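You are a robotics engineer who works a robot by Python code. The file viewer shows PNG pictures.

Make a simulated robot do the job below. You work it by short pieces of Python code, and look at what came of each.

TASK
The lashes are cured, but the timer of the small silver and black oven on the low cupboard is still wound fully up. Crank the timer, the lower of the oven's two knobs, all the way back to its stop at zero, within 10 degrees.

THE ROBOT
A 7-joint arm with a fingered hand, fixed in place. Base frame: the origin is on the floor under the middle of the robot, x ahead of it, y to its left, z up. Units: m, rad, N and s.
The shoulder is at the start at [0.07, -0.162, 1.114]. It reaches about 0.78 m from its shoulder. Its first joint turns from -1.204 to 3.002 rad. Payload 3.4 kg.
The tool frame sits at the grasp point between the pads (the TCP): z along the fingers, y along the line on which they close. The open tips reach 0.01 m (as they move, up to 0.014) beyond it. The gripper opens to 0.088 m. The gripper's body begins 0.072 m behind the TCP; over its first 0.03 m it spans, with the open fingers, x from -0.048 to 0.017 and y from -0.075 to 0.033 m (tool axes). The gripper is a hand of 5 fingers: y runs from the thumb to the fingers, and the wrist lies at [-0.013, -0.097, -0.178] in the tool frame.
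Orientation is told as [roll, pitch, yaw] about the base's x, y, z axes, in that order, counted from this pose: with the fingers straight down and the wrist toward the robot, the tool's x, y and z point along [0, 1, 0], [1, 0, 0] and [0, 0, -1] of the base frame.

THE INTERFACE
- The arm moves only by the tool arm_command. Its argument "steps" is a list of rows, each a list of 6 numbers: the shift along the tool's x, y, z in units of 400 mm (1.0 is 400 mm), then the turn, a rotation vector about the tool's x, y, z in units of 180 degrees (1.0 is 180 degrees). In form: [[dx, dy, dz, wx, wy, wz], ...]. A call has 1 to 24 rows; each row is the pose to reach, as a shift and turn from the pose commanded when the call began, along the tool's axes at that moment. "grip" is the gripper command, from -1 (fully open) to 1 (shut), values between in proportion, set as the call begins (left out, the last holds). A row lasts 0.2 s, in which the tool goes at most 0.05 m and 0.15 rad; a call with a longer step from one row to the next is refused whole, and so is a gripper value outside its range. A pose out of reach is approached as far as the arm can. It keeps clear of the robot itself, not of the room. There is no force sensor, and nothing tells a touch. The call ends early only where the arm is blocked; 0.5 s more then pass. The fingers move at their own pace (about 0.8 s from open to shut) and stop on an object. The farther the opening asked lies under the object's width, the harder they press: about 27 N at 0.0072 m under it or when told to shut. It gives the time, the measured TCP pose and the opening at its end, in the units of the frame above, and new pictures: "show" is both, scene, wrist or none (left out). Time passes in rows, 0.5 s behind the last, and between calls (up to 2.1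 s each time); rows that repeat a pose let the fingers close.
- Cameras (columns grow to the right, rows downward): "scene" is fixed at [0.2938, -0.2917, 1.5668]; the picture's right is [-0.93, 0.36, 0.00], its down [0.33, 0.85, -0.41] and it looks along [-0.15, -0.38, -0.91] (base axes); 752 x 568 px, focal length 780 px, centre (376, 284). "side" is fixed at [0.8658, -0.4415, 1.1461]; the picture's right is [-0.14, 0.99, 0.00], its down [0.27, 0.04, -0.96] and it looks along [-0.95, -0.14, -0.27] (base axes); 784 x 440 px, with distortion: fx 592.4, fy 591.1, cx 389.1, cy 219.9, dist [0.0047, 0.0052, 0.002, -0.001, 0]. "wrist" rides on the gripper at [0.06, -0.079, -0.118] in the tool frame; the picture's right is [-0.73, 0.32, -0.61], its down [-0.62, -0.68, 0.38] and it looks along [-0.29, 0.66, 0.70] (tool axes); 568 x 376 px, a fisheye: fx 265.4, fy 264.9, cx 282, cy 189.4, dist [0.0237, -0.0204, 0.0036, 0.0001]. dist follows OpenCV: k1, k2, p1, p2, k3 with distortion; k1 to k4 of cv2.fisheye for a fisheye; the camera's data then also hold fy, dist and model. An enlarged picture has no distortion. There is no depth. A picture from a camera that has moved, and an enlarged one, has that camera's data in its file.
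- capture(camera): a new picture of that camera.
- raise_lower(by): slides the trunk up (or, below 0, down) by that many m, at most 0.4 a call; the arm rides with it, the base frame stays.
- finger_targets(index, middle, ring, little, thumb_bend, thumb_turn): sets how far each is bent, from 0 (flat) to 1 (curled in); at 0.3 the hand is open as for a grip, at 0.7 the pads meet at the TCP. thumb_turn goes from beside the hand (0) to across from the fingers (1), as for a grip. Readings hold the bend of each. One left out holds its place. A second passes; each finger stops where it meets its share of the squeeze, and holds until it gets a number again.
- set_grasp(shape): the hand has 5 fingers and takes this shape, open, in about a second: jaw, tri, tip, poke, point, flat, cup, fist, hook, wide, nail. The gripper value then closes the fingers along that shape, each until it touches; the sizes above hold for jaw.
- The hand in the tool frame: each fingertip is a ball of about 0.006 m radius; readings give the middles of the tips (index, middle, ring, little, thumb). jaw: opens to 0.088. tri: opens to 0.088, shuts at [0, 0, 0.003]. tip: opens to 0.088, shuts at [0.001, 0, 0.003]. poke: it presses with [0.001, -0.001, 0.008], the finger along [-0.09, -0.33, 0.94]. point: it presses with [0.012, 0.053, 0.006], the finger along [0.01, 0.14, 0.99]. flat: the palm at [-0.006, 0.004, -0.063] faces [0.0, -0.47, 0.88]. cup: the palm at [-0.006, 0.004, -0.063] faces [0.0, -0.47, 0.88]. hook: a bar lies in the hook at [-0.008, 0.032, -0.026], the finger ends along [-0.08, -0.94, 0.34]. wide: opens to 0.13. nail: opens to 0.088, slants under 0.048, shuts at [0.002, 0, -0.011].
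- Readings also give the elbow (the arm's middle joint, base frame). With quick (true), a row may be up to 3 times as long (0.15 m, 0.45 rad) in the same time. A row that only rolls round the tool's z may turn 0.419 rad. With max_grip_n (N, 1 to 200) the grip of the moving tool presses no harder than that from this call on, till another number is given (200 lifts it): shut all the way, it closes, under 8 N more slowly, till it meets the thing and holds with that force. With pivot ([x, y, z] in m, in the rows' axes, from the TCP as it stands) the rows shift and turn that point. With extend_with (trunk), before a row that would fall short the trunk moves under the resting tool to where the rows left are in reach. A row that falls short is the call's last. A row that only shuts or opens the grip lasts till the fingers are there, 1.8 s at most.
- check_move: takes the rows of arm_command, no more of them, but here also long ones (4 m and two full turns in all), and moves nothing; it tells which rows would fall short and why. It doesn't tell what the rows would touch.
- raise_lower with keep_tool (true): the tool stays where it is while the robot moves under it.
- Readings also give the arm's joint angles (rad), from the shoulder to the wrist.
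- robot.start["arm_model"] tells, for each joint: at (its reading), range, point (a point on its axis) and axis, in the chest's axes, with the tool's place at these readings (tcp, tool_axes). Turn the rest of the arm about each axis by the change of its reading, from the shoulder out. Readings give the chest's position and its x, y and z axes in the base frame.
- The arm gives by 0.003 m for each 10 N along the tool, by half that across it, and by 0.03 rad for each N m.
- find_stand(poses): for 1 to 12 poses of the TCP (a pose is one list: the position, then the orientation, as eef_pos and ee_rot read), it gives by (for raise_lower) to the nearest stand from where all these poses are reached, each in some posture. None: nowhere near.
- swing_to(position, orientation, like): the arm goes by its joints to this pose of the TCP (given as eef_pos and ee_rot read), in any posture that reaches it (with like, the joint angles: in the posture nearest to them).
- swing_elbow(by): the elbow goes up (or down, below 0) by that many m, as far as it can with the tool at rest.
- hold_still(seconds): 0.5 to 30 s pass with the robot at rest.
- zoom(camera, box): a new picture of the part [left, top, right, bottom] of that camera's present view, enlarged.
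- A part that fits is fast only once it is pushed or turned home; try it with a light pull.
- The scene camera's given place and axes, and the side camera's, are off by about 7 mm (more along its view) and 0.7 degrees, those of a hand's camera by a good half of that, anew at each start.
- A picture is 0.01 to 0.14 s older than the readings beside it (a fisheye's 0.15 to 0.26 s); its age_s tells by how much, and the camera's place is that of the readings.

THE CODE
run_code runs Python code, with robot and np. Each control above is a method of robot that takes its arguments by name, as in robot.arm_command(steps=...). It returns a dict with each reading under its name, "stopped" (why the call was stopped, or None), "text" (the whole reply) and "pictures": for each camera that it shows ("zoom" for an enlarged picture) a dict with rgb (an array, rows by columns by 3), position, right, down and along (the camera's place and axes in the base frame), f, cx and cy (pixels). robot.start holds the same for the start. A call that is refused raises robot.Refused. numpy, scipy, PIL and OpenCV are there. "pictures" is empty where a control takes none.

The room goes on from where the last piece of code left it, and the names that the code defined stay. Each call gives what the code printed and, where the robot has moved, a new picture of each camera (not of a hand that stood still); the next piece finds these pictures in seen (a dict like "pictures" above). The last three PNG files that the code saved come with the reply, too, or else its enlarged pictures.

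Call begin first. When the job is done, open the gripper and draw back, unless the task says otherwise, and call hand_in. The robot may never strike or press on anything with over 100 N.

Request:
begin()

```text
The code runs in /workdir/runs/start0.
clock: 0.0
eef_pos: [0.3178, -0.446, 0.9655]
ee_rot: [0.001, -0.001, 0.002]
grip_width: 0.0877
shape: jaw
bend: [0.3, 0.3, 0.3, 0.3, 0.3, 0.97]
fingertips: [[0.005, 0.049, 0.0013], [-0.0084, 0.0499, 0.0033], [-0.0233, 0.0499, -0.0005], [-0.0363, 0.048, -0.0167], [0.0002, -0.0505, 0.0007]]
joint angles: [-0.822, 1.084, 1.264, 2.115, 1.415, -1.412, 0.075]
elbow: [-0.0108, -0.4475, 1.0268]
trunk travel left (down, up): [-0.6, 0.34]
chest position: [-0.0005, -0.0018, 1.1131]
chest axes: [[1.0, 0.0004, 0.0005], [-0.0004, 1.0, 0.0025], [-0.0005, -0.0025, 1.0]]
at 0 s; pictures: scene, wrist, side
```

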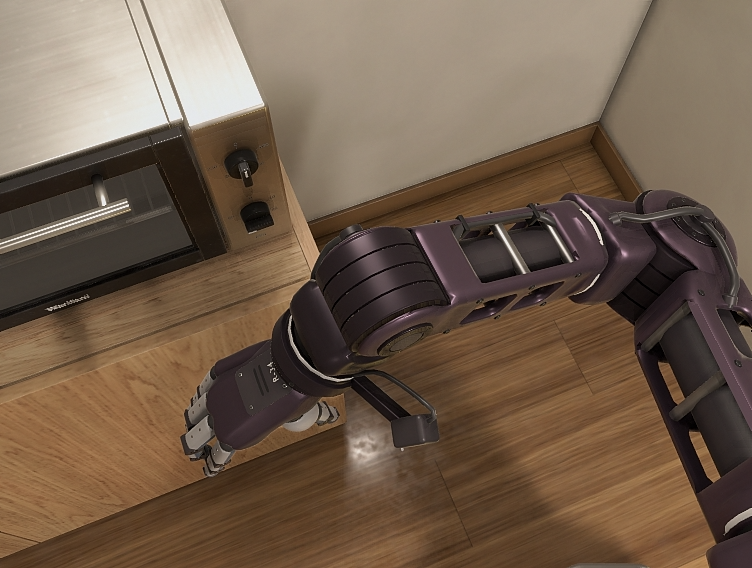

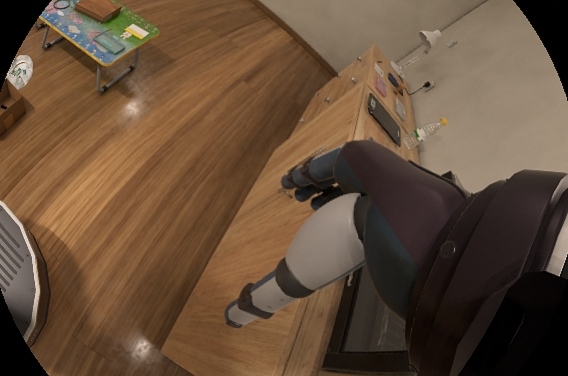

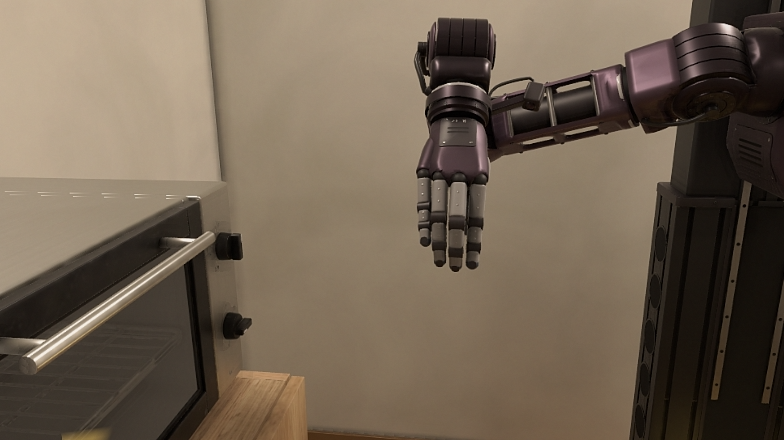

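```python
import json
print(robot.start.keys())
print(robot.start['arm_model'])
for k,v in robot.start['pictures'].items():
    print(k,{a:b for a,b in v.items() if a!='rgb'})
from PIL import Image
z1=robot.zoom(camera='scene',box=[190,120,320,260]); Image.fromarray(z1['pictures']['zoom']['rgb']).save('z1.png')
z2=robot.zoom(camera='side',box=[180,210,300,360]); Image.fromarray(z2['pictures']['zoom']['rgb']).save('z2.png')
print(z1['text']); print({a:b for a,b in z1['pictures']['zoom'].items() if a!='rgb'})
print({a:b for a,b in z2['pictures']['zoom'].items() if a!='rgb'})
```

```text
dict_keys(['stopped', 'text', 'clock', 'eef_pos', 'ee_rot', 'grip_width', 'shape', 'bend', 'fingertips', 'joint angles', 'elbow', 'trunk travel left (down, up)', 'chest position', 'chest axes', 'pictures', 'arm_model'])
{'at': [-0.82292, 1.0842, 1.26414, 2.11534, 1.41511, -1.41197, 0.0747], 'range': [[-1.15192, 2.96706], [-0.40143, 2.56563], [-2.56563, 2.56563], [0.03491, 2.51327], [-2.86234, 2.86234], [-1.41372, 1.41372], [-3.00197, 3.00197]], 'point': [[0.0705, -0.0923, 0.0002], [0.0705, -0.1588, 0.0004], [0.0387, -0.2408, -0.0289], [-0.012, -0.4448, -0.0871], [0.0655, -0.4665, -0.0507], [0.2221, -0.4527, 0.0318], [0.2551, -0.4529, -0.0121]], 'axis': [[0.0, -1.0, 0.0025], [-0.6797, 0.0019, 0.7335], [-0.343, -0.8847, -0.3157], [-0.4523, -0.139, 0.881], [0.8819, 0.0777, 0.465], [0.0613, -0.9968, 0.0503], [0.6011, -0.0034, -0.7992]], 'slides': [False, False, False, False, False, False, False], 'tcp': [0.3187, -0.4409, -0.1462], 'tool_axes': [[-0.0017, 1.0, -0.0055], [1.0, 0.0016, -0.0009], [-0.0009, -0.0055, -1.0]]}
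scene {'position': array([ 0.2938, -0.2917,  1.5668]), 'right': array([-0.9319,  0.3627,  0.    ]), 'down': array([ 0.3308,  0.8498, -0.4105]), 'along': array([-0.1489, -0.3825, -0.9119]), 'f': 780.3, 'cx': 376.0, 'cy': 284.0, 'age_s': 0.061}
wrist {'position': array([ 0.2397, -0.386 ,  1.0836]), 'right': array([ 0.3241, -0.7248,  0.608 ]), 'down': array([-0.6807, -0.6251, -0.3821]), 'along': array([ 0.657 , -0.2899, -0.6959]), 'f': 265.4, 'cx': 282.0, 'cy': 189.4, 'fy': 264.9, 'dist': array([ 0.0237, -0.0204,  0.0036,  0.0001]), 'model': 'fisheye', 'age_s': 0.229}
side {'position': array([ 0.8658, -0.4415,  1.1461]), 'right': array([-0.1422,  0.9898,  0.    ]), 'down': array([ 0.2704,  0.0389, -0.962 ]), 'along': array([-0.9522, -0.1368, -0.2732]), 'f': 592.4, 'cx': 389.1, 'cy': 219.9, 'fy': 591.1, 'dist': array([ 0.0047,  0.0052,  0.002 , -0.001 ,  0.    ]), 'model': 'radial', 'age_s': 0.107}
4.06 times; it has an f, cx and cy of its own
{'position': array([ 0.2938, -0.2917,  1.5668]), 'right': array([-0.9319,  0.3627,  0.    ]), 'down': array([ 0.3308,  0.8498, -0.4105]), 'along': array([-0.1489, -0.3825, -0.9119]), 'f': 3165.7, 'cx': 866.9, 'cy': 665.4, 'age_s': 0.061}
{'position': array([ 0.8658, -0.4415,  1.1461]), 'right': array([-0.1422,  0.9898,  0.    ]), 'down': array([ 0.2704,  0.0389, -0.962 ]), 'along': array([-0.9522, -0.1368, -0.2732]), 'f': 1749.5, 'cx': 831.4, 'cy': 29.6, 'age_s': 0.107}
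at 0 s; pictures: z1.png, z2.png
```

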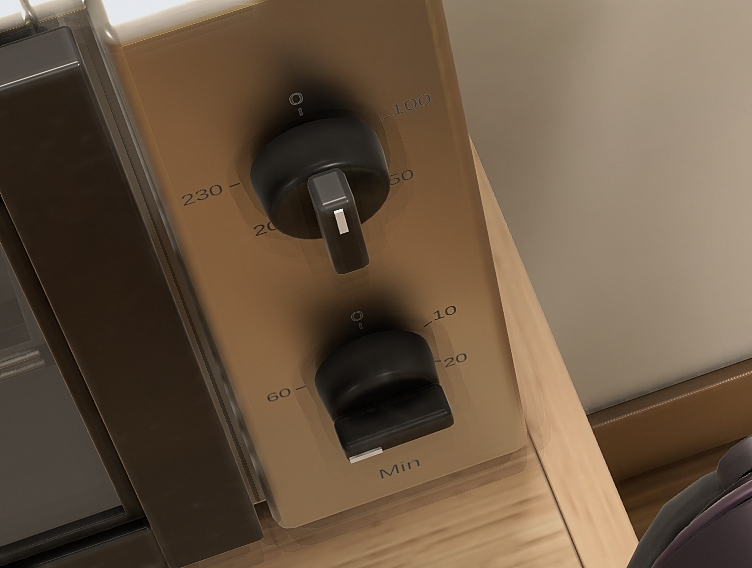

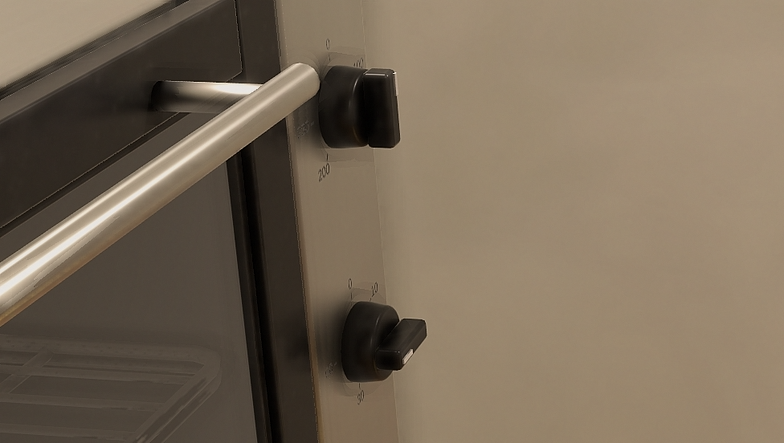

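```python
z1=robot.zoom(camera='scene',box=[215,180,305,250]); Image.fromarray(z1['pictures']['zoom']['rgb']).save('z1.png')
z2=robot.zoom(camera='side',box=[190,290,290,360]); Image.fromarray(z2['pictures']['zoom']['rgb']).save('z2.png')
Z1=z1['pictures']['zoom'];Z2=z2['pictures']['zoom']
print({a:b for a,b in z1['pictures']['zoom'].items() if a!='rgb'})
print({a:b for a,b in z2['pictures']['zoom'].items() if a!='rgb'})
```

```text
{'position': array([ 0.2938, -0.2917,  1.5668]), 'right': array([-0.9319,  0.3627,  0.    ]), 'down': array([ 0.3308,  0.8498, -0.4105]), 'along': array([-0.1489, -0.3825, -0.9119]), 'f': 6331.4, 'cx': 1317.3, 'cy': 843.9, 'age_s': 0.061}
{'position': array([ 0.8658, -0.4415,  1.1461]), 'right': array([-0.1422,  0.9898,  0.    ]), 'down': array([ 0.2704,  0.0389, -0.962 ]), 'along': array([-0.9522, -0.1368, -0.2732]), 'f': 3746.3, 'cx': 1332.7, 'cy': -442.5, 'age_s': 0.107}
at 0 s; pictures: z1.png, z2.png
```

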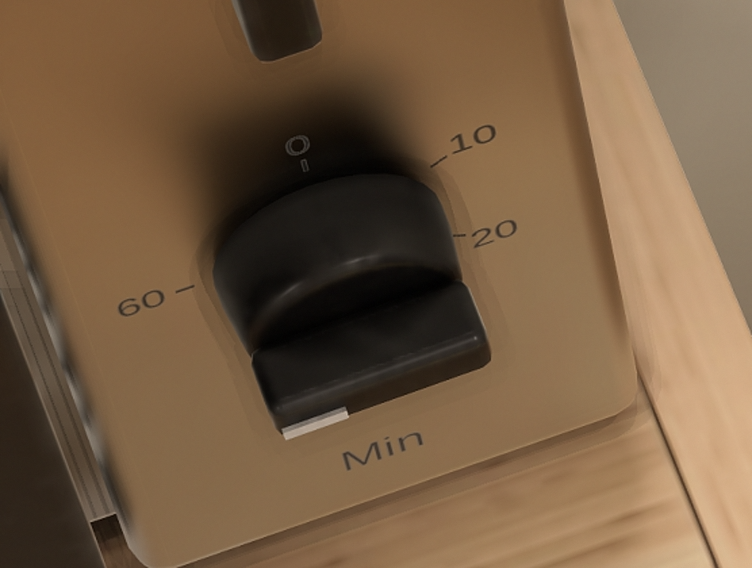

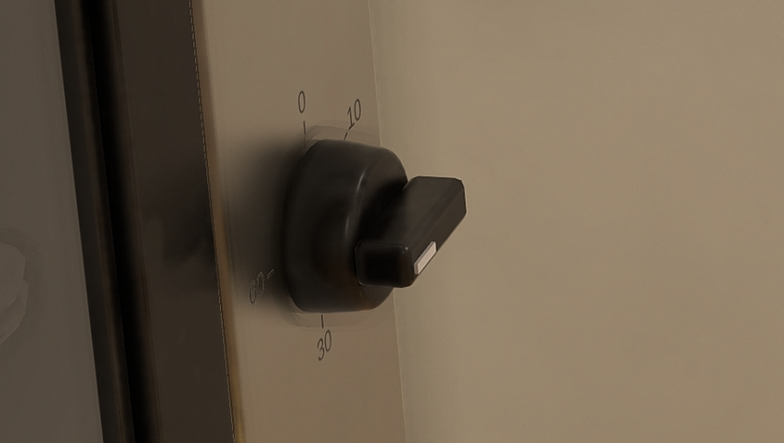

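```python
import cv2
def ray(c,u,v):
    if c.get('model')=='fisheye':
        K=np.array([[c['f'],0,c['cx']],[0,c['fy'],c['cy']],[0,0,1]])
        p=cv2.fisheye.undistortPoints(np.array([[[u,v]]],float),K,np.array(c['dist']))[0,0]
    elif c.get('model')=='radial':
        K=np.array([[c['f'],0,c['cx']],[0,c['fy'],c['cy']],[0,0,1]])
        p=cv2.undistortPoints(np.array([[[u,v]]],float),K,np.array(c['dist']))[0,0]
    else:
        p=[(u-c['cx'])/c['f'],(v-c['cy'])/c['f']]
    d=c['right']*p[0]+c['down']*p[1]+c['along']
    return np.array(c['position']),d/np.linalg.norm(d)
def tri(*rays):
    A=np.zeros((3,3));b=np.zeros(3)
    for o,d in rays:
        M=np.eye(3)-np.outer(d,d);A+=M;b+=M@o
    p=np.linalg.solve(A,b)
    return p,[np.linalg.norm(np.cross(p-o,d)) for o,d in rays]
def proj(c,P):
    d=np.array(P)-c['position'];x=np.array([d@c['right'],d@c['down'],d@c['along']])
    if c.get('model')=='fisheye':
        K=np.array([[c['f'],0,c['cx']],[0,c['fy'],c['cy']],[0,0,1]])
        return cv2.fisheye.projectPoints(x.reshape(1,1,3),np.zeros(3),np.zeros(3),K,np.array(c['dist']))[0].ravel()
    return np.array([c['cx']+c['f']*x[0]/x[2],c['cy']+c.get('fy',c['f'])*x[1]/x[2]])
np.set_printoptions(precision=4,suppress=True)
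pts={'0':((298,145),(302,102)),'t0':((305,165),(305,128)),'10':((473,138),(354,112)),'60':((141,303),(257,287)),'t60':((185,289),(270,273)),
'wm_out':((284,434),(418,269)),'wm_in':((348,413),(434,247)),'barR':((482,338),(461,181)),'barL':((272,411),(407,247))}
for k,(a,b) in pts.items():
    print(k,tri(ray(Z1,*a),ray(Z2,*b)))
S=robot.start['pictures']
print(tri(ray(S['scene'],127,206),ray(S['side'],210,238)))
for k in ['scene','side']:
    Image.fromarray(S[k]['rgb']).resize((S[k]['rgb'].shape[1]*2,S[k]['rgb'].shape[0]*2),Image.LANCZOS).save(k+'.png')
```

```text
0 (array([ 0.2647, -0.722 ,  0.8634]), [np.float64(0.0032049778925077677), np.float64(0.0032049778925078783)])
t0 (array([ 0.2645, -0.722 ,  0.8582]), [np.float64(0.0032797149338054193), np.float64(0.003279714933805598)])
10 (array([ 0.2427, -0.7219,  0.8516]), [np.float64(0.003266929220071859), np.float64(0.003266929220071928)])
60 (array([ 0.29  , -0.7217,  0.8387]), [np.float64(0.003295807363182266), np.float64(0.003295807363182321)])
t60 (array([ 0.284 , -0.7219,  0.8385]), [np.float64(0.0032485558805300306), np.float64(0.003248555880530026)])
wm_out (array([ 0.2784, -0.6964,  0.8384]), [np.float64(0.0035073907369835753), np.float64(0.003507390736983718)])
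wm_in (array([ 0.2698, -0.6965,  0.8384]), [np.float64(0.003311257001105013), np.float64(0.0033112570011051947)])
barR (array([ 0.2503, -0.6985,  0.8424]), [np.float64(0.0033230514148793154), np.float64(0.003323051414879567)])
barL (array([ 0.279 , -0.6978,  0.8429]), [np.float64(0.0033668098769166137), np.float64(0.0033668098769166943)])
(array([ 0.3709, -0.6818,  0.9809]), [np.float64(0.0018991684760216421), np.float64(0.0018991684760215988)])
at 0 s; pictures: scene.png, side.png
```

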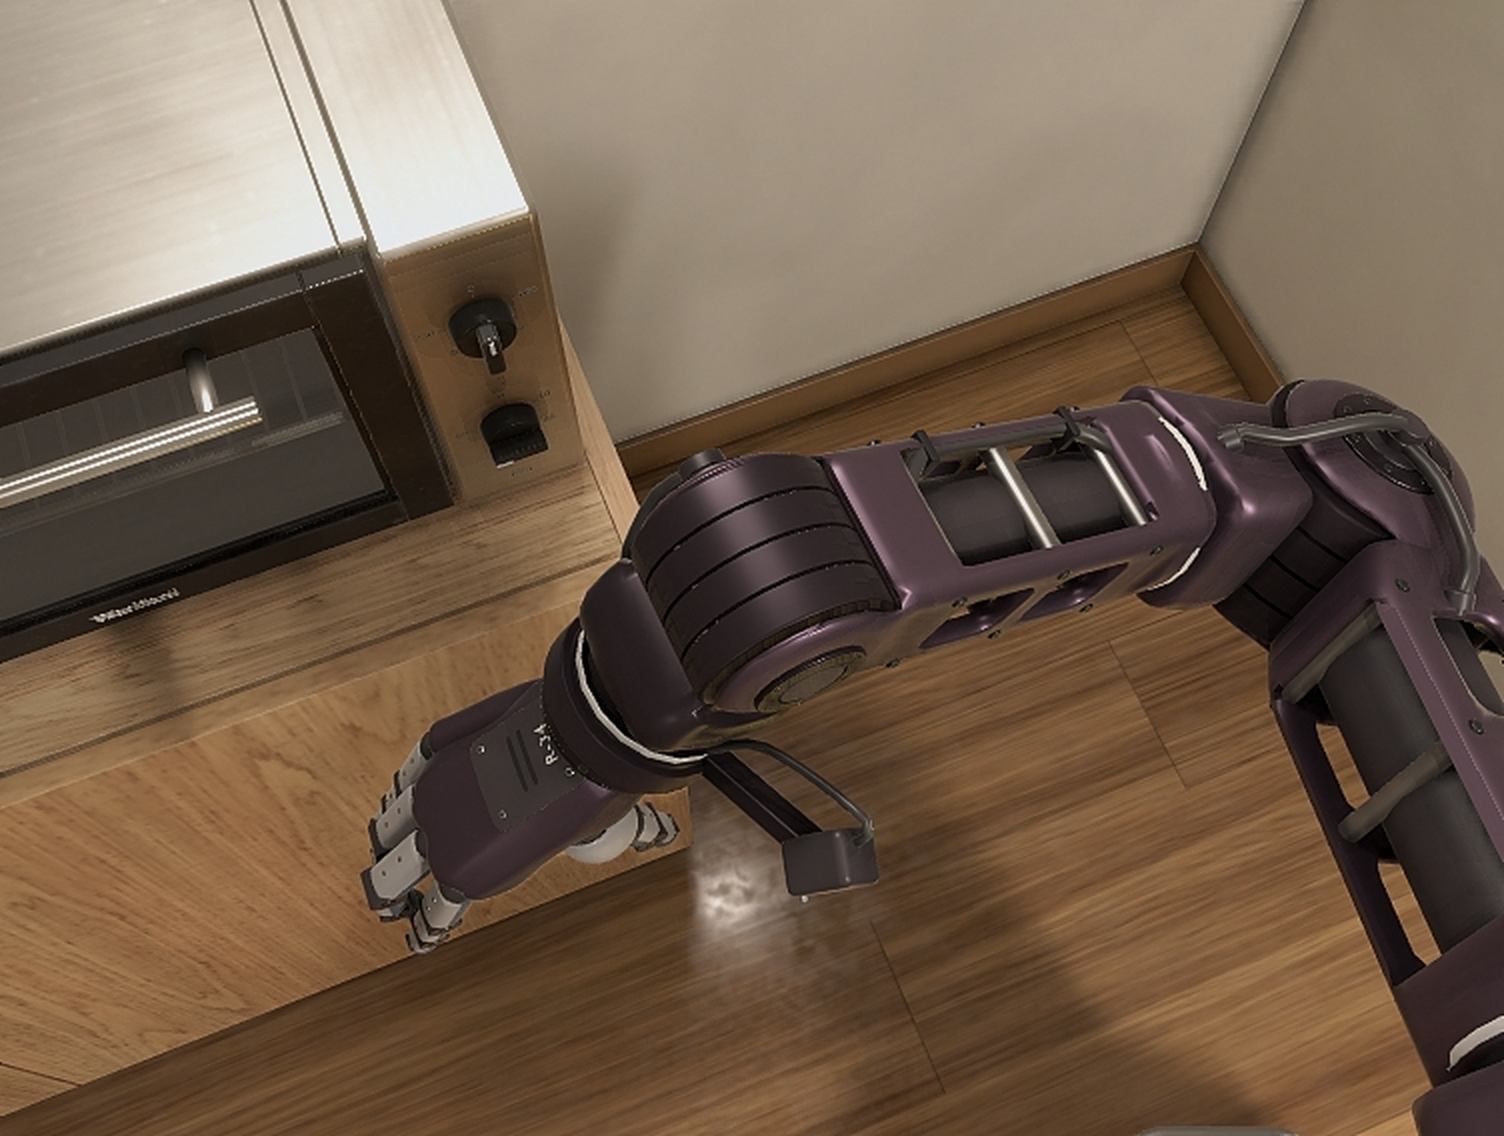

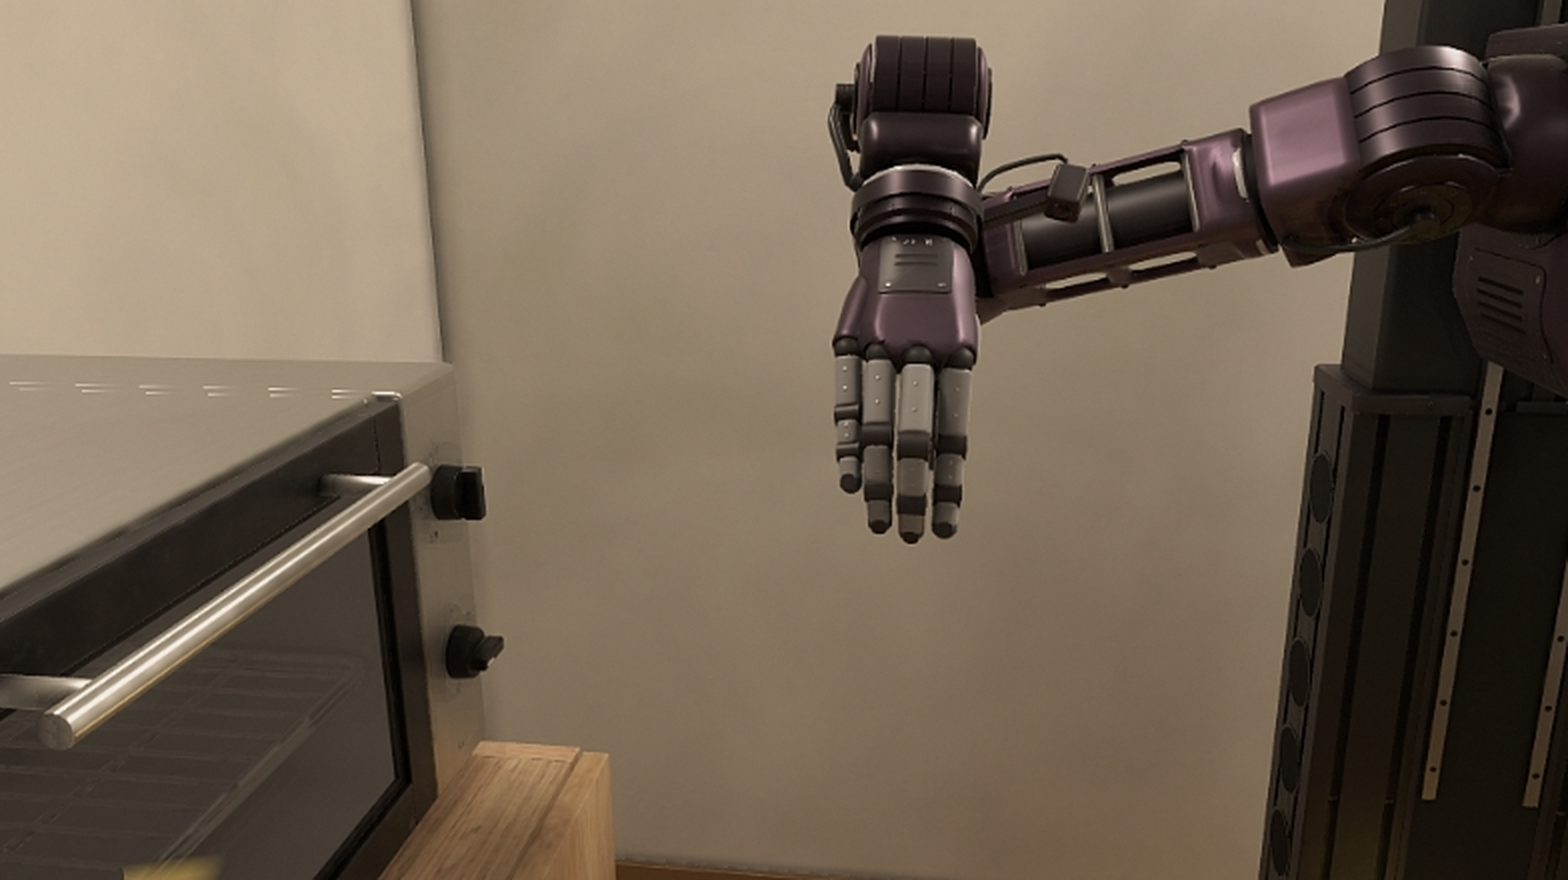

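```python
sc,sd=S['scene'],S['side']
print('cupboard top corner (inner)',tri(ray(sc,619/2,553/2),ray(sd,580/2,747/2)))
print('oven top corner',tri(ray(sc,530/2,211/2),ray(sd,452/2,365/2)))
print('oven bottom corner',tri(ray(sc,585/2,462/2),ray(sd,484/2,742/2)))
print('upper knob top',tri(ray(sc,487/2,338/2),ray(sd,482/2,469/2)))
print('upper knob bot',tri(ray(sc,497/2,371/2),ray(sd,485/2,518/2)))
from scipy.spatial.transform import Rotation as Rot
R0=np.array([[0,1,0],[1,0,0],[0,0,-1]],float).T
def Rof(e): return Rot.from_euler('xyz',e).as_matrix()@R0
def eul(R): return Rot.from_matrix(R@R0.T).as_euler('xyz')
st=robot.start
Rt=Rof(st['ee_rot']);p=np.array(st['eef_pos'])
for t in st['fingertips']:
    P=p+Rt@np.array(t); print(P,proj(sc,P)*2,proj(sd,P)*2)
# oven top front edge direction (z fixed)
def onz(c,u,v,z):
    o,d=ray(c,u,v);return o+d*(z-o[2])/d[2]
def ony(c,u,v,y):
    o,d=ray(c,u,v);return o+d*(y-o[1])/d[1]
print(onz(sc,0,353/2,1.02),onz(sc,340/2,247/2,1.02))
print(onz(sc,0,808/2,.76),onz(sc,585/2,592/2,.76),onz(sc,0,775/2,.76),onz(sc,619/2,553/2,.76))
```

```text
cupboard top corner (inner) (array([ 0.2292, -0.6618,  0.7601]), [np.float64(0.0040784511760591545), np.float64(0.0040784511760594356)])
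oven top corner (array([ 0.23  , -0.724 ,  1.0018]), [np.float64(0.0014424666824106246), np.float64(0.0014424666824105334)])
oven bottom corner (array([ 0.228 , -0.7252,  0.758 ]), [np.float64(0.004236382606376012), np.float64(0.004236382606376018)])
upper knob top (array([ 0.2648, -0.698 ,  0.952 ]), [np.float64(0.004013587355357241), np.float64(0.004013587355357157)])
upper knob bot (array([ 0.2646, -0.6983,  0.9228]), [np.float64(0.003850023399376206), np.float64(0.003850023399376566)])
[ 0.3668 -0.4409  0.9643] [432.0122 947.1049] [939.7519 529.9757]
[ 0.3677 -0.4543  0.9622] [420.8072 916.2608] [909.1423 533.4618]
[ 0.3677 -0.4692  0.966 ] [408.0243 878.2956] [875.7404 523.8388]
[ 0.3659 -0.4822  0.9822] [394.7727 835.1788] [847.4947 486.7196]
[ 0.2673 -0.4459  0.9647] [672.3464 841.7354] [932.5035 463.5446]
[ 0.4565 -0.7228  1.02  ] [ 0.313  -0.7232  1.02  ]
[ 0.5843 -0.6447  0.76  ] [ 0.2551 -0.6504  0.76  ] [ 0.581  -0.6629  0.76  ] [ 0.2292 -0.6663  0.76  ]
at 0 s; pictures: none, as the robot has not moved
```

```python
am=st['arm_model']
q0=np.array(am['at']);rng=np.array(am['range']);PT=np.array(am['point']);AX=np.array(am['axis']);AX/=np.linalg.norm(AX,axis=1)[:,None]
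TCP0=np.array(am['tcp']);TA=np.array(am['tool_axes']).T
CH=np.array(st['chest position']);CA=np.array(st['chest axes']).T
def fk(q,dz=0,full=False):
    R=np.eye(3);t=np.zeros(3);pts=[];axs=[]
    for i in range(7):
        pts.append(R@PT[i]+t);axs.append(R@AX[i])
        Ri=Rot.from_rotvec(AX[i]*(q[i]-q0[i])).as_matrix()
        t=t+R@(PT[i]-Ri@PT[i]);R=R@Ri
    p=CA@(R@TCP0+t)+CH+[0,0,dz];Rr=CA@R@TA
    if full: return p,Rr,np.array(pts)@CA.T+CH+[0,0,dz],np.array(axs)@CA.T
    return p,Rr
print(fk(q0))
K=np.array([0.2645,-0.70,0.8385])
def Rphi(phi):
    # phi=0: tool y up (fingers on top), z=-y ; rotation about world +y by phi (deg)
    z=np.array([0,-1,0.]);y=np.array([0,0,1.]);x=np.cross(y,z)
    return Rot.from_rotvec([0,np.radians(phi),0]).as_matrix()@np.array([x,y,z]).T
def ik(p,R,q,dz=0,it=80):
    q=q.copy()
    for _ in range(it):
        pp,RR,pts,axs=fk(q,dz,True)
        e=np.r_[p-pp,0.2*Rot.from_matrix(R@RR.T).as_rotvec()]
        if np.linalg.norm(e)<2e-4:break
        J=np.vstack([np.cross(axs,pp-pts).T,0.2*axs.T])
        dq=J.T@np.linalg.solve(J@J.T+1e-4*np.eye(6),e)
        lock=((q<=rng[:,0]+0.031)&(dq<0))|((q>=rng[:,1]-0.031)&(dq>0))
        if lock.any():
            J[:,lock]=0;dq=J.T@np.linalg.solve(J@J.T+1e-4*np.eye(6),e)
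        dq*=min(1,0.4/np.abs(dq).max())
        q=np.clip(q+dq,rng[:,0]+0.03,rng[:,1]-0.03)
    return q,np.linalg.norm(e)
import time;t0=time.time()
rs=np.random.RandomState(0)
for dz in [0,-0.1,-0.2,-0.3]:
    print('dz',dz)
    for phi in range(-180,180,45):
        sols=[]
        for k in range(5):
            qi=q0+rs.randn(7)*0.8*(k>0);qi=np.clip(qi,rng[:,0]+.05,rng[:,1]-.05)
            q,e=ik(K,Rphi(phi),qi,dz,40)
            if e<1e-3: sols.append(q)
        print(phi,len(sols),np.round(sols[0],2) if sols else None)
print(time.time()-t0)
```

```text
(array([ 0.3184, -0.4422,  0.966 ]), array([[-0.0021,  1.    , -0.0004],
       [ 1.    ,  0.002 , -0.003 ],
       [-0.003 , -0.0004, -1.    ]]))
dz 0
-180 4 [-1.12  1.47  0.52  1.52  0.49 -1.14 -1.12]
-135 0 None
-90 5 [0.91 0.36 1.81 0.82 0.19 0.92 0.49]
-45 2 [ 0.67  0.45  1.72  0.54 -0.08  1.22  0.15]
0 2 [ 0.48  0.36  1.62  0.78 -0.38  1.05 -0.19]
45 3 [ 0.22  0.27  1.42  1.18 -0.7   0.62 -0.32]
90 5 [-0.37  0.5   0.86  1.5  -0.69 -0.16 -0.28]
135 5 [-0.95  1.08  0.61  1.63 -0.06 -0.78 -0.59]
dz -0.1
-180 1 [ 0.95  0.29  1.37  1.68  2.37  1.06 -0.23]
-135 5 [-0.73  1.97 -0.19  1.44  1.06 -1.37 -1.63]
-90 3 [ 1.27  0.3   1.93  1.22 -0.27  0.69  0.56]
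-45 3 [ 0.95  0.28  1.8   1.16 -0.43  0.83  0.25]
0 4 [ 0.62  0.24  1.61  1.31 -0.66  0.68  0.03]
45 4 [ 0.08  0.3   1.23  1.56 -0.78  0.2  -0.04]
90 5 [-0.66  0.7   0.92  1.76 -0.31 -0.46 -0.36]
135 5 [-1.08  1.04  1.03  1.81  0.26 -0.92 -0.97]
dz -0.2
-180 2 [ 1.05  0.41  1.14  1.72 -0.86 -1.32  2.91]
-135 4 [-0.5   2.29 -0.55  1.53  1.35 -1.2  -1.72]
-90 4 [ 1.68  0.32  2.    1.41 -0.8   0.69  0.73]
-45 5 [ 1.26  0.26  1.8   1.44 -0.85  0.69  0.42]
0 5 [ 0.74  0.25  1.51  1.6  -1.04  0.42  0.35]
45 4 [-0.17  0.53  1.07  1.79 -0.64 -0.25  0.1 ]
90 5 [-0.85  0.85  1.17  1.9   0.05 -0.64 -0.52]
135 5 [-1.09  1.07  1.36  1.87  0.52 -1.12 -1.27]
dz -0.3
-180 2 [ 0.    2.46 -0.78  1.63  1.46 -0.8  -1.46]
-135 4 [ 1.1   0.54  0.8   1.48 -1.33 -1.38  2.62]
-90 5 [ 1.14  0.35  1.08  1.46 -2.02 -0.83  2.39]
-45 4 [ 0.73  0.42  1.01  1.57 -1.96 -0.63  1.94]
0 5 [ 0.38  0.5   1.06  1.75 -1.34 -0.29  0.97]
45 4 [-0.42  0.82  1.13  1.89 -0.4  -0.57  0.14]
90 5 [-0.97  0.99  1.49  1.92  0.38 -0.81 -0.73]
135 5 [-1.12  1.2   1.69  1.81  0.69 -1.33 -1.48]
1.286315679550171
at 0 s; pictures: none, as the robot has not moved
```

```python
print('room corner',onz(sc,598,140,0), onz(sc,630,200,0))
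r=robot.raise_lower(by=-0.12);print(r['text'])
cmd={'p':np.array(r['eef_pos']),'R':Rof(r['ee_rot'])}
last=r
def rows_to(p,R,step=0.03,astep=0.12,n=None,frm=None):
    p0,Rc=(cmd['p'],cmd['R']) if frm is None else frm
    d=Rc.T@(np.array(p)-p0);w=Rot.from_matrix(Rc.T@R).as_rotvec()
    if n is None:n=max(1,int(np.ceil(max(np.linalg.norm(d)/step,np.linalg.norm(w)/astep))))
    return [list(map(float,np.r_[d*k/n/0.4,w*k/n/np.pi])) for k in range(1,n+1)]
def rep(r):
    print('stopped',r['stopped'],'| pos',r['eef_pos'],'rot',r['ee_rot'],'w',r['grip_width'],'q',r['joint angles'],'elbow',r['elbow'],'chest z',r['chest position'][2])
    Rm=Rof(r['ee_rot'])
    print('   err mm',(np.array(r['eef_pos'])-cmd['p'])*1000,'err deg(world)',np.degrees(Rot.from_matrix(Rm@cmd['R'].T).as_rotvec()))
def move(p,R,step=0.03,astep=0.12,hold=0,**kw):
    global last
    rows=rows_to(p,R,step,astep);rows+= [rows[-1]]*hold
    assert len(rows)<=24,len(rows)
    r=robot.arm_command(steps=rows,**kw)
    cmd['p']=np.array(p,float);cmd['R']=R.copy();last=r
    rep(r)
    if r['stopped']: print(r['text'])
    return r
print(robot.check_move(steps=rows_to([0.28,-0.58,0.85],Rphi(90)))['text'])
```

```text
room corner [-0.5964 -1.1089  0.    ] [-0.5871 -0.9344  0.    ]
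clock: 2.0
eef_pos: [0.3163, -0.4471, 0.8451]
ee_rot: [0.001, -0.002, 0.002]
grip_width: 0.0877
shape: jaw
bend: [0.3, 0.3, 0.3, 0.3, 0.3, 0.97]
fingertips: [[0.005, 0.049, 0.0013], [-0.0084, 0.0499, 0.0033], [-0.0233, 0.0499, -0.0005], [-0.0363, 0.048, -0.0167], [0.0002, -0.0505, 0.0007]]
joint angles: [-0.82, 1.08, 1.26, 2.115, 1.414, -1.41, 0.072]
elbow: [-0.0109, -0.4482, 0.9078]
trunk travel left (down, up): [-0.48, 0.46]
chest position: [-0.0003, -0.0026, 0.9945]
chest axes: [[1.0, 0.0, 0.0005], [0.0, 1.0, 0.0025], [-0.0005, -0.0025, 1.0]]
every row is in reach
fingertips at the last pose, as now bent (base frame): [[0.331, -0.58, 0.846], [0.332, -0.581, 0.86], [0.332, -0.578, 0.874], [0.33, -0.562, 0.887], [0.232, -0.579, 0.851]]
at 2 s; pictures: scene, wrist, side
```

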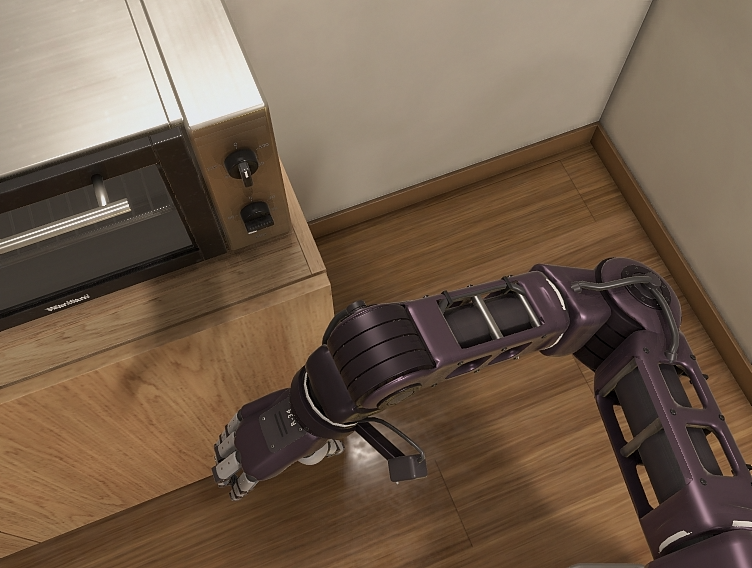

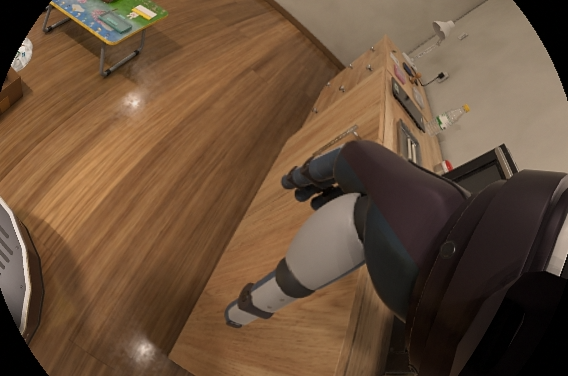

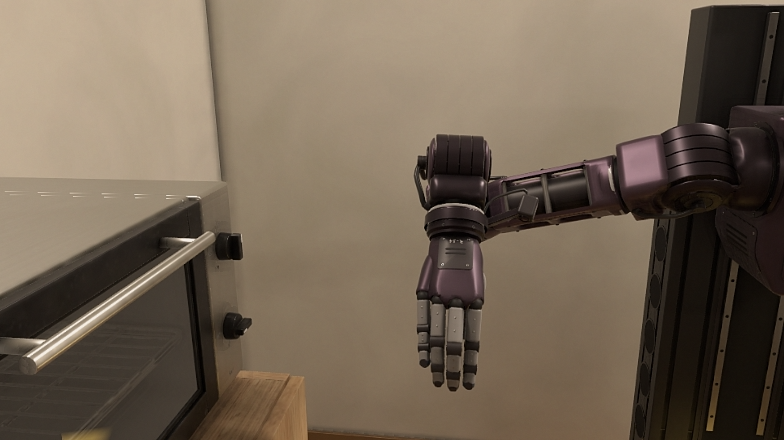

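```python
r=move([0.27,-0.60,0.84],Rphi(90),astep=0.1,hold=1)
r=robot.set_grasp(shape='tri');print(r['text'])
```

```text
stopped None | pos [0.2732, -0.5986, 0.8412] rot [-1.574, 0.003, -0.001] w 0.0877 q [-0.787, 0.667, 0.813, 2.201, -0.422, -0.841, -0.26] elbow [-0.0785, -0.3698, 0.8201] chest z 0.9958
   err mm [3.2 1.4 1.2] err deg(world) [-0.1835  0.172  -0.057 ]
clock: 7.1
eef_pos: [0.2731, -0.5985, 0.8408]
ee_rot: [-1.574, 0.003, -0.001]
grip_width: 0.0864
shape: tri
bend: [0.31, 0.3, 0.91, 0.92, 0.3, 0.97]
fingertips: [[0.007, 0.0493, 0.0022], [-0.0069, 0.0504, 0.0029], [-0.0212, -0.0057, -0.0407], [-0.031, -0.0087, -0.0473], [0.0002, -0.0505, 0.0007]]
joint angles: [-0.787, 0.665, 0.813, 2.201, -0.424, -0.841, -0.26]
elbow: [-0.0791, -0.3665, 0.8208]
trunk travel left (down, up): [-0.48, 0.46]
chest position: [0.0004, -0.0028, 0.9958]
chest axes: [[1.0, 0.0, 0.0008], [0.0, 1.0, 0.0023], [-0.0008, -0.0023, 1.0]]
at 7 s; pictures: scene, wrist, side
```

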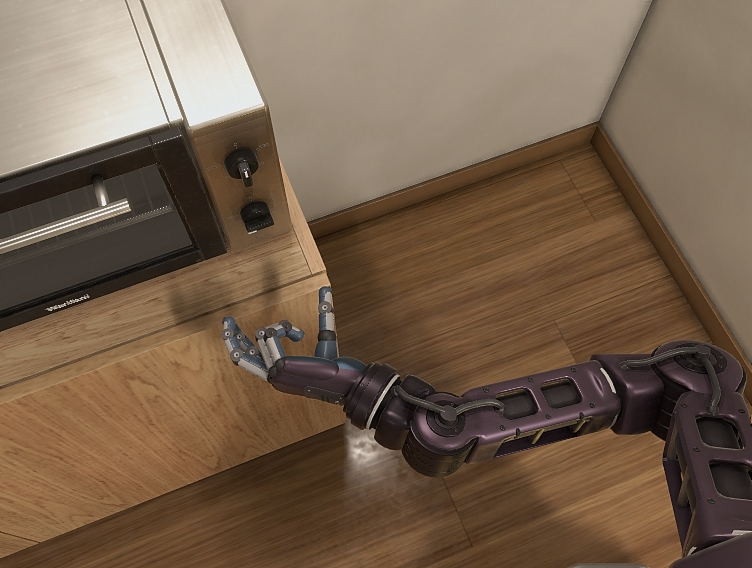

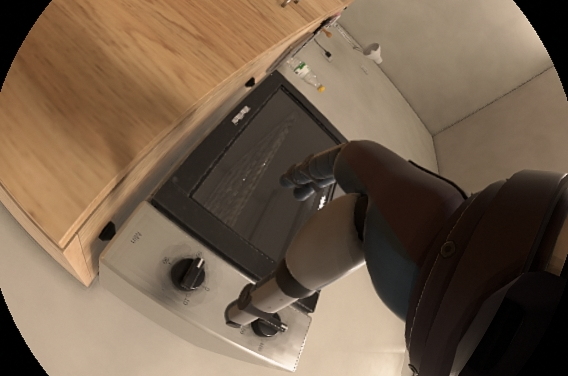

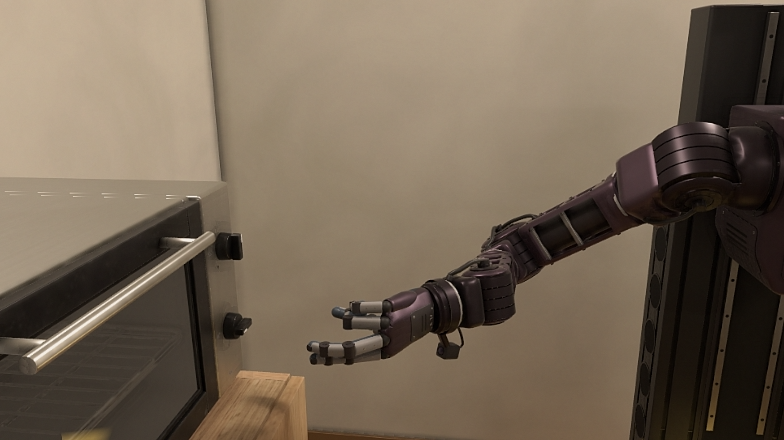

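```python
cmd['p']=np.array(r['eef_pos'])  # resync
views={}
def wz(name,P=None,half=45):
    c=robot.capture(camera='wrist')['pictures']['wrist']
    u,v=proj(c,[0.2645,-0.71,0.8385] if P is None else P)
    box=[int(max(0,u-half*1.5)),int(max(0,v-half)),int(min(568,u+half*1.5)),int(min(376,v+half))]
    z=robot.zoom(camera='wrist',box=box)['pictures']['zoom'];views[name]=z
    Image.fromarray(z['rgb']).save(name+'.png');return z
r=move([0.2645,-0.645,0.8385],Rphi(90),grip=0.2,hold=3)
print(r['fingertips'])
wz('w90')
print(robot.check_move(steps=rows_to([0.2645,-0.645,0.8385],Rphi(0)))['text'])
r=move([0.2645,-0.645,0.8385],Rphi(0),astep=0.1,hold=2)
wz('w0')
print(robot.check_move(steps=rows_to([0.2645,-0.645,0.8385],Rphi(-95)))['text'])
```

```text
stopped None | pos [0.2642, -0.6442, 0.8391] rot [-1.574, 0.003, -0.001] w 0.0346 q [-0.827, 0.712, 0.899, 2.049, -0.379, -0.705, -0.213] elbow [-0.0797, -0.3803, 0.832] chest z 0.9933
   err mm [-0.3  0.8  0.6] err deg(world) [-0.1835  0.172  -0.057 ]
[[0.0064, 0.0229, 0.0029], [-0.0074, 0.0225, 0.0031], [-0.0211, -0.0065, -0.0457], [-0.0316, -0.0068, -0.0528], [-0.0001, -0.0232, 0.0015]]
every row is in reach
fingertips at the last pose, as now bent (base frame): [[0.27, -0.647, 0.862], [0.256, -0.647, 0.862], [0.242, -0.598, 0.833], [0.232, -0.592, 0.832], [0.263, -0.646, 0.816]]
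stopped None | pos [0.2642, -0.6443, 0.839] rot [-1.994, -1.564, 0.422] w 0.0349 q [0.579, 0.04, 1.52, 1.634, -0.607, 0.536, 0.028] elbow [0.2407, -0.2037, 0.7351] chest z 0.9939
   err mm [-0.3  0.7  0.5] err deg(world) [-0.1597  0.3551 -0.069 ]
every row is in reach
fingertips at the last pose, as now bent (base frame): [[0.24, -0.647, 0.844], [0.241, -0.647, 0.83], [0.271, -0.598, 0.819], [0.273, -0.592, 0.809], [0.287, -0.646, 0.841]]
at 12 s; pictures: scene, wrist, side, w90.png, w0.png
```

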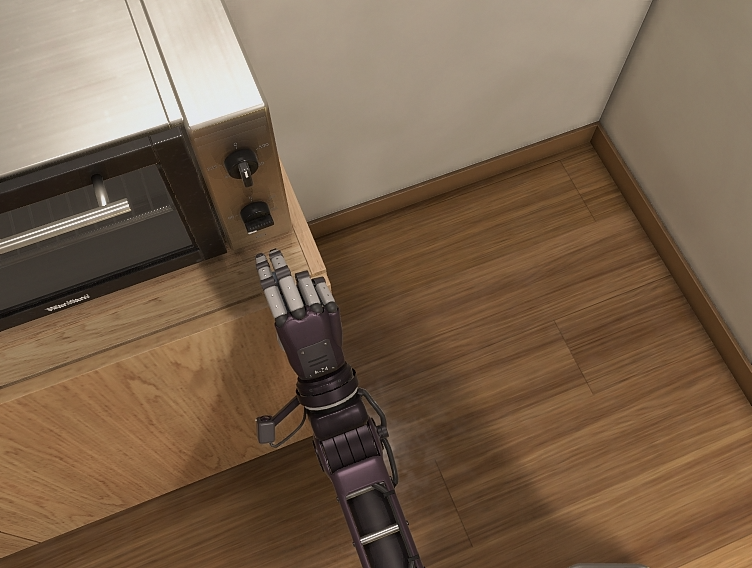

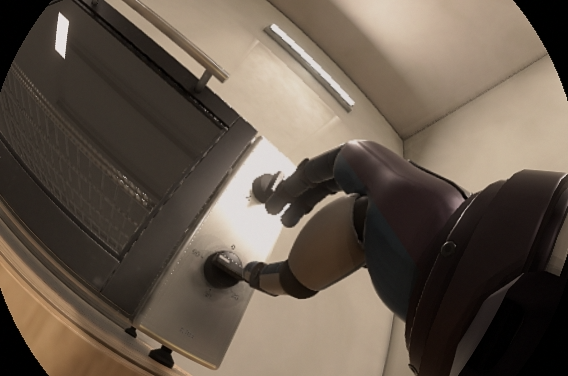

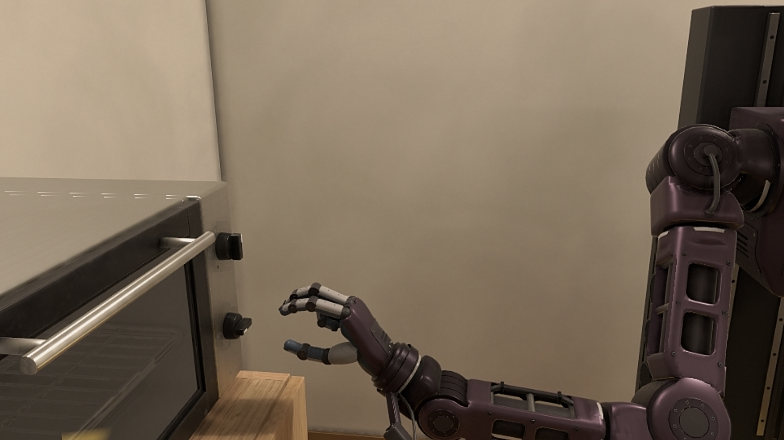

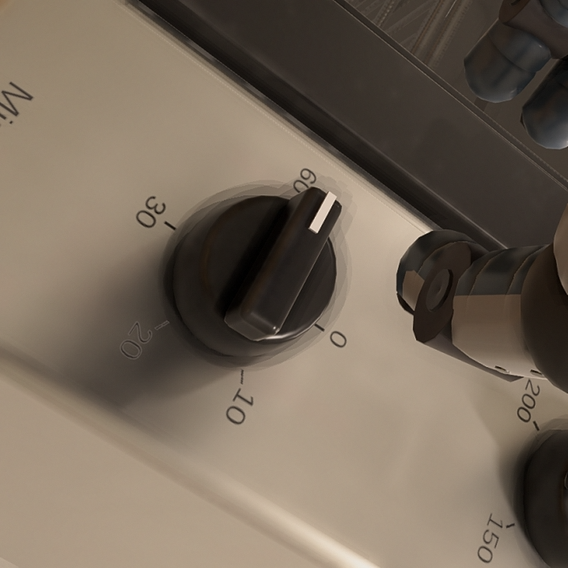

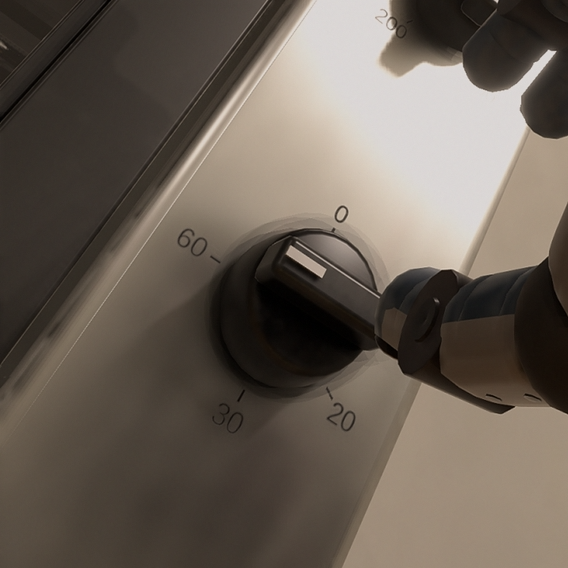

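```python
r=move([0.2645,-0.645,0.8385],Rphi(-90),astep=0.1,hold=2)
wz('wm90')
A,B=views['w90'],views['w0']
for k,(a,b) in {'0':((338,339),(341,214)),'30':((151,212),(228,418)),'20':((135,343),(341,417)),'t30':((170,225),(241,396)),'t20':((163,324),(329,393)),'wm':((323,213),(306,262))}.items():
    print(k,tri(ray(A,*a),ray(B,*b)))
```

```text
stopped None | pos [0.2635, -0.6434, 0.8399] rot [1.574, -0.007, 3.14] w 0.0349 q [1.225, 0.061, 1.78, 1.532, 0.033, 0.585, 0.361] elbow [0.3595, -0.2073, 0.884] chest z 0.9945
   err mm [-1.   1.6  1.4] err deg(world) [-0.1832  0.4012 -0.0906]
0 (array([ 0.26  , -0.7227,  0.8565]), [np.float64(0.00044244780527063246), np.float64(0.00044244780527057066)])
30 (array([ 0.2602, -0.7227,  0.8088]), [np.float64(0.00058374302016178), np.float64(0.0005837430201618936)])
20 (array([ 0.2386, -0.7237,  0.8205]), [np.float64(0.0005071535539388782), np.float64(0.00050715355393872)])
t30 (array([ 0.2601, -0.7226,  0.8134]), [np.float64(0.000553224597017034), np.float64(0.0005532245970169048)])
t20 (array([ 0.2438, -0.7226,  0.8229]), [np.float64(0.0005000970791708475), np.float64(0.0005000970791707875)])
wm (array([ 0.2694, -0.6983,  0.8324]), [np.float64(0.00042135290333291655), np.float64(0.00042135290333266713)])
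at 17 s; pictures: scene, wrist, side, wm90.png
```

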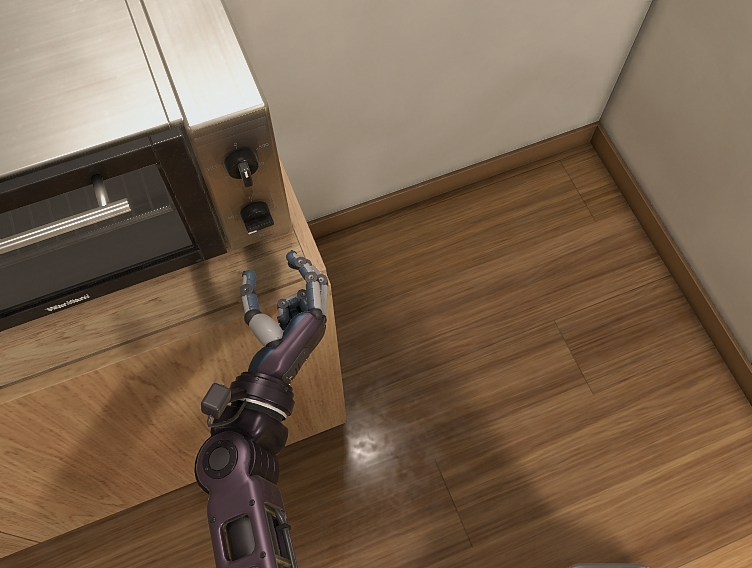

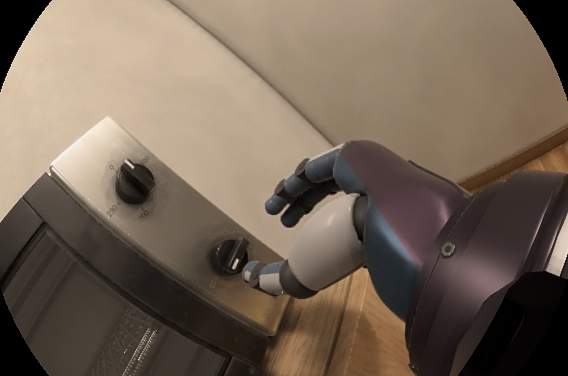

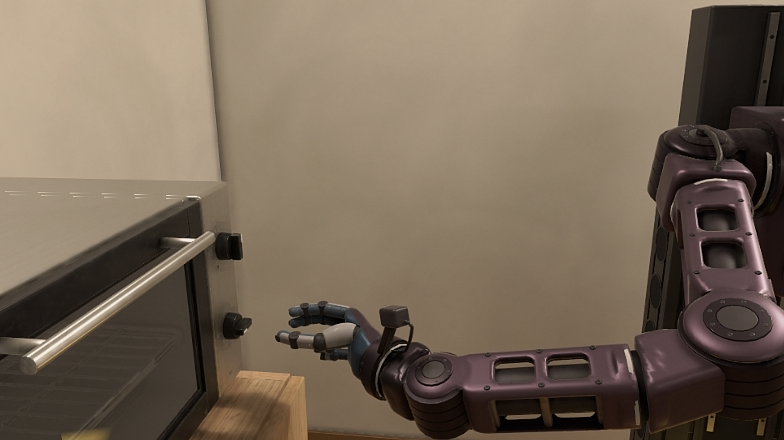

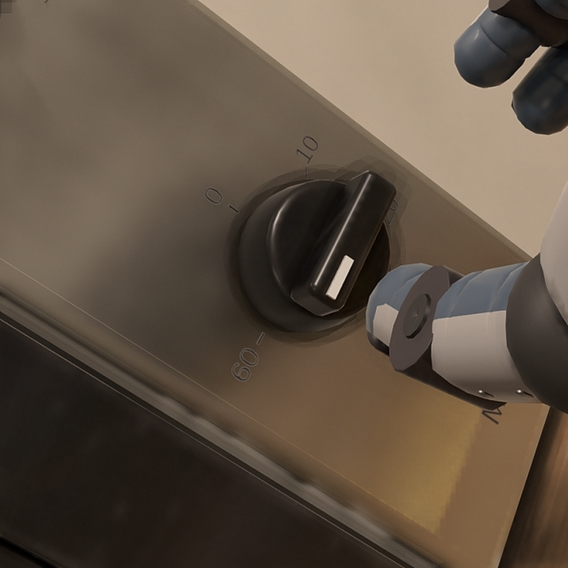

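```python
from scipy.optimize import least_squares
C=views['wm90']
obs={'0':{'w90':(338,339),'w0':(341,214),'wm90':(213,196)},
'10':{'w90':(240,410),'wm90':(306,151)},
'30':{'w90':(151,212),'w0':(228,418)},'20':{'w90':(135,343),'w0':(341,417)},
'60':{'w0':(192,242),'wm90':(246,366)},
't60':{'w0':(215,259),'wm90':(261,338)},
't30':{'w90':(170,225),'w0':(241,396)},
'wm':{'w90':(323,213),'w0':(306,262),'wm90':(339,277)}}
names=list(obs)
wR={'w90':Rphi(90),'w0':Rphi(0),'wm90':Rphi(-90)}
def camfix(c,Rt,x):
    dR=Rot.from_rotvec(Rt@x[3:6]).as_matrix();c2=dict(c)
    c2['position']=c['position']+Rt@x[:3]
    for k in('right','down','along'):c2[k]=dR@c[k]
    return c2
def res(x):
    out=list(x[:3]/0.0025)+list(x[3:6]/0.005)
    for i,n in enumerate(names):
        for v,uv in obs[n].items():
            out+=list((proj(camfix(views[v],wR[v],x),x[6+3*i:9+3*i])-uv)/2)
    return out
x0=np.r_[np.zeros(6),np.concatenate([tri(*[ray(views[v],*uv) for v,uv in obs[n].items()])[0] for n in names])]
s=least_squares(res,x0);print(s.x[:6],s.cost);XW=s.x[:6]
for i,n in enumerate(names):print(n,x0[6+3*i:9+3*i],s.x[6+3*i:9+3*i])
```

```text
[-0.0003 -0.0013  0.      0.0008 -0.0001  0.0004] 13.420370911575667
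0 [ 0.2594 -0.7244  0.8581] [ 0.259  -0.7265  0.858 ]
10 [ 0.2378 -0.7249  0.8462] [ 0.2375 -0.7269  0.8462]
30 [ 0.2602 -0.7227  0.8088] [ 0.2593 -0.7248  0.8087]
20 [ 0.2386 -0.7237  0.8205] [ 0.2375 -0.7256  0.8205]
60 [ 0.2833 -0.7259  0.8347] [ 0.2834 -0.7279  0.8338]
t60 [ 0.2772 -0.7263  0.8346] [ 0.2772 -0.7284  0.8337]
t30 [ 0.2601 -0.7226  0.8134] [ 0.2592 -0.7246  0.8132]
wm [ 0.2689 -0.6998  0.8337] [ 0.2685 -0.7016  0.8334]
at 17 s; pictures: none, as the robot has not moved
```

```python
KX,KZ=0.2592,0.8333
r=move([KX,-0.645,KZ],Rphi(0),astep=0.1,hold=0)
r=move([KX,-0.682,KZ],Rphi(0),step=0.012,hold=2)
from PIL import ImageDraw
def fz(cam,name,half=40,P=None,mark=True):
    c=S[cam];u,v=proj(c,[0.2645,-0.70,0.8385] if P is None else P)
    asp=c['rgb'].shape[1]/c['rgb'].shape[0]
    z=robot.zoom(camera=cam,box=[int(u-half*asp),int(v-half),int(u+half*asp),int(v+half)])['pictures']['zoom'];views[name]=z
    im=Image.fromarray(z['rgb']);d=ImageDraw.Draw(im)
    if mark:
        Rt=Rof(last['ee_rot'])
        for i in (0,1,4):
            Pt=np.array(last['eef_pos'])+Rt@np.array(last['fingertips'][i]);a,b=proj(z,Pt);rr=0.006*z['f']/((Pt-z['position'])@z['along'])
            d.ellipse([a-rr,b-rr,a+rr,b+rr],outline=(0,255,0))
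    im.save(name+'.png');return z
fz('side','a');fz('scene','b');_=wz('c')
```

```text
stopped None | pos [0.2573, -0.6434, 0.8325] rot [-2.228, -1.563, 0.653] w 0.0349 q [0.565, 0.04, 1.539, 1.627, -0.604, 0.553, 0.04] elbow [0.236, -0.2008, 0.737] chest z 0.9941
   err mm [-1.9  1.6 -0.8] err deg(world) [-0.2721  0.3542 -0.2409]
stopped None | pos [0.258, -0.6826, 0.8353] rot [-2.451, -1.563, 0.877] w 0.0349 q [0.572, 0.164, 1.541, 1.482, -0.593, 0.574, 0.024] elbow [0.2365, -0.2416, 0.7419] chest z 0.9941
   err mm [-1.2 -0.6  2. ] err deg(world) [-0.3439  0.2851 -0.1836]
at 22 s; pictures: scene, wrist, side, a.png, b.png, c.png
```

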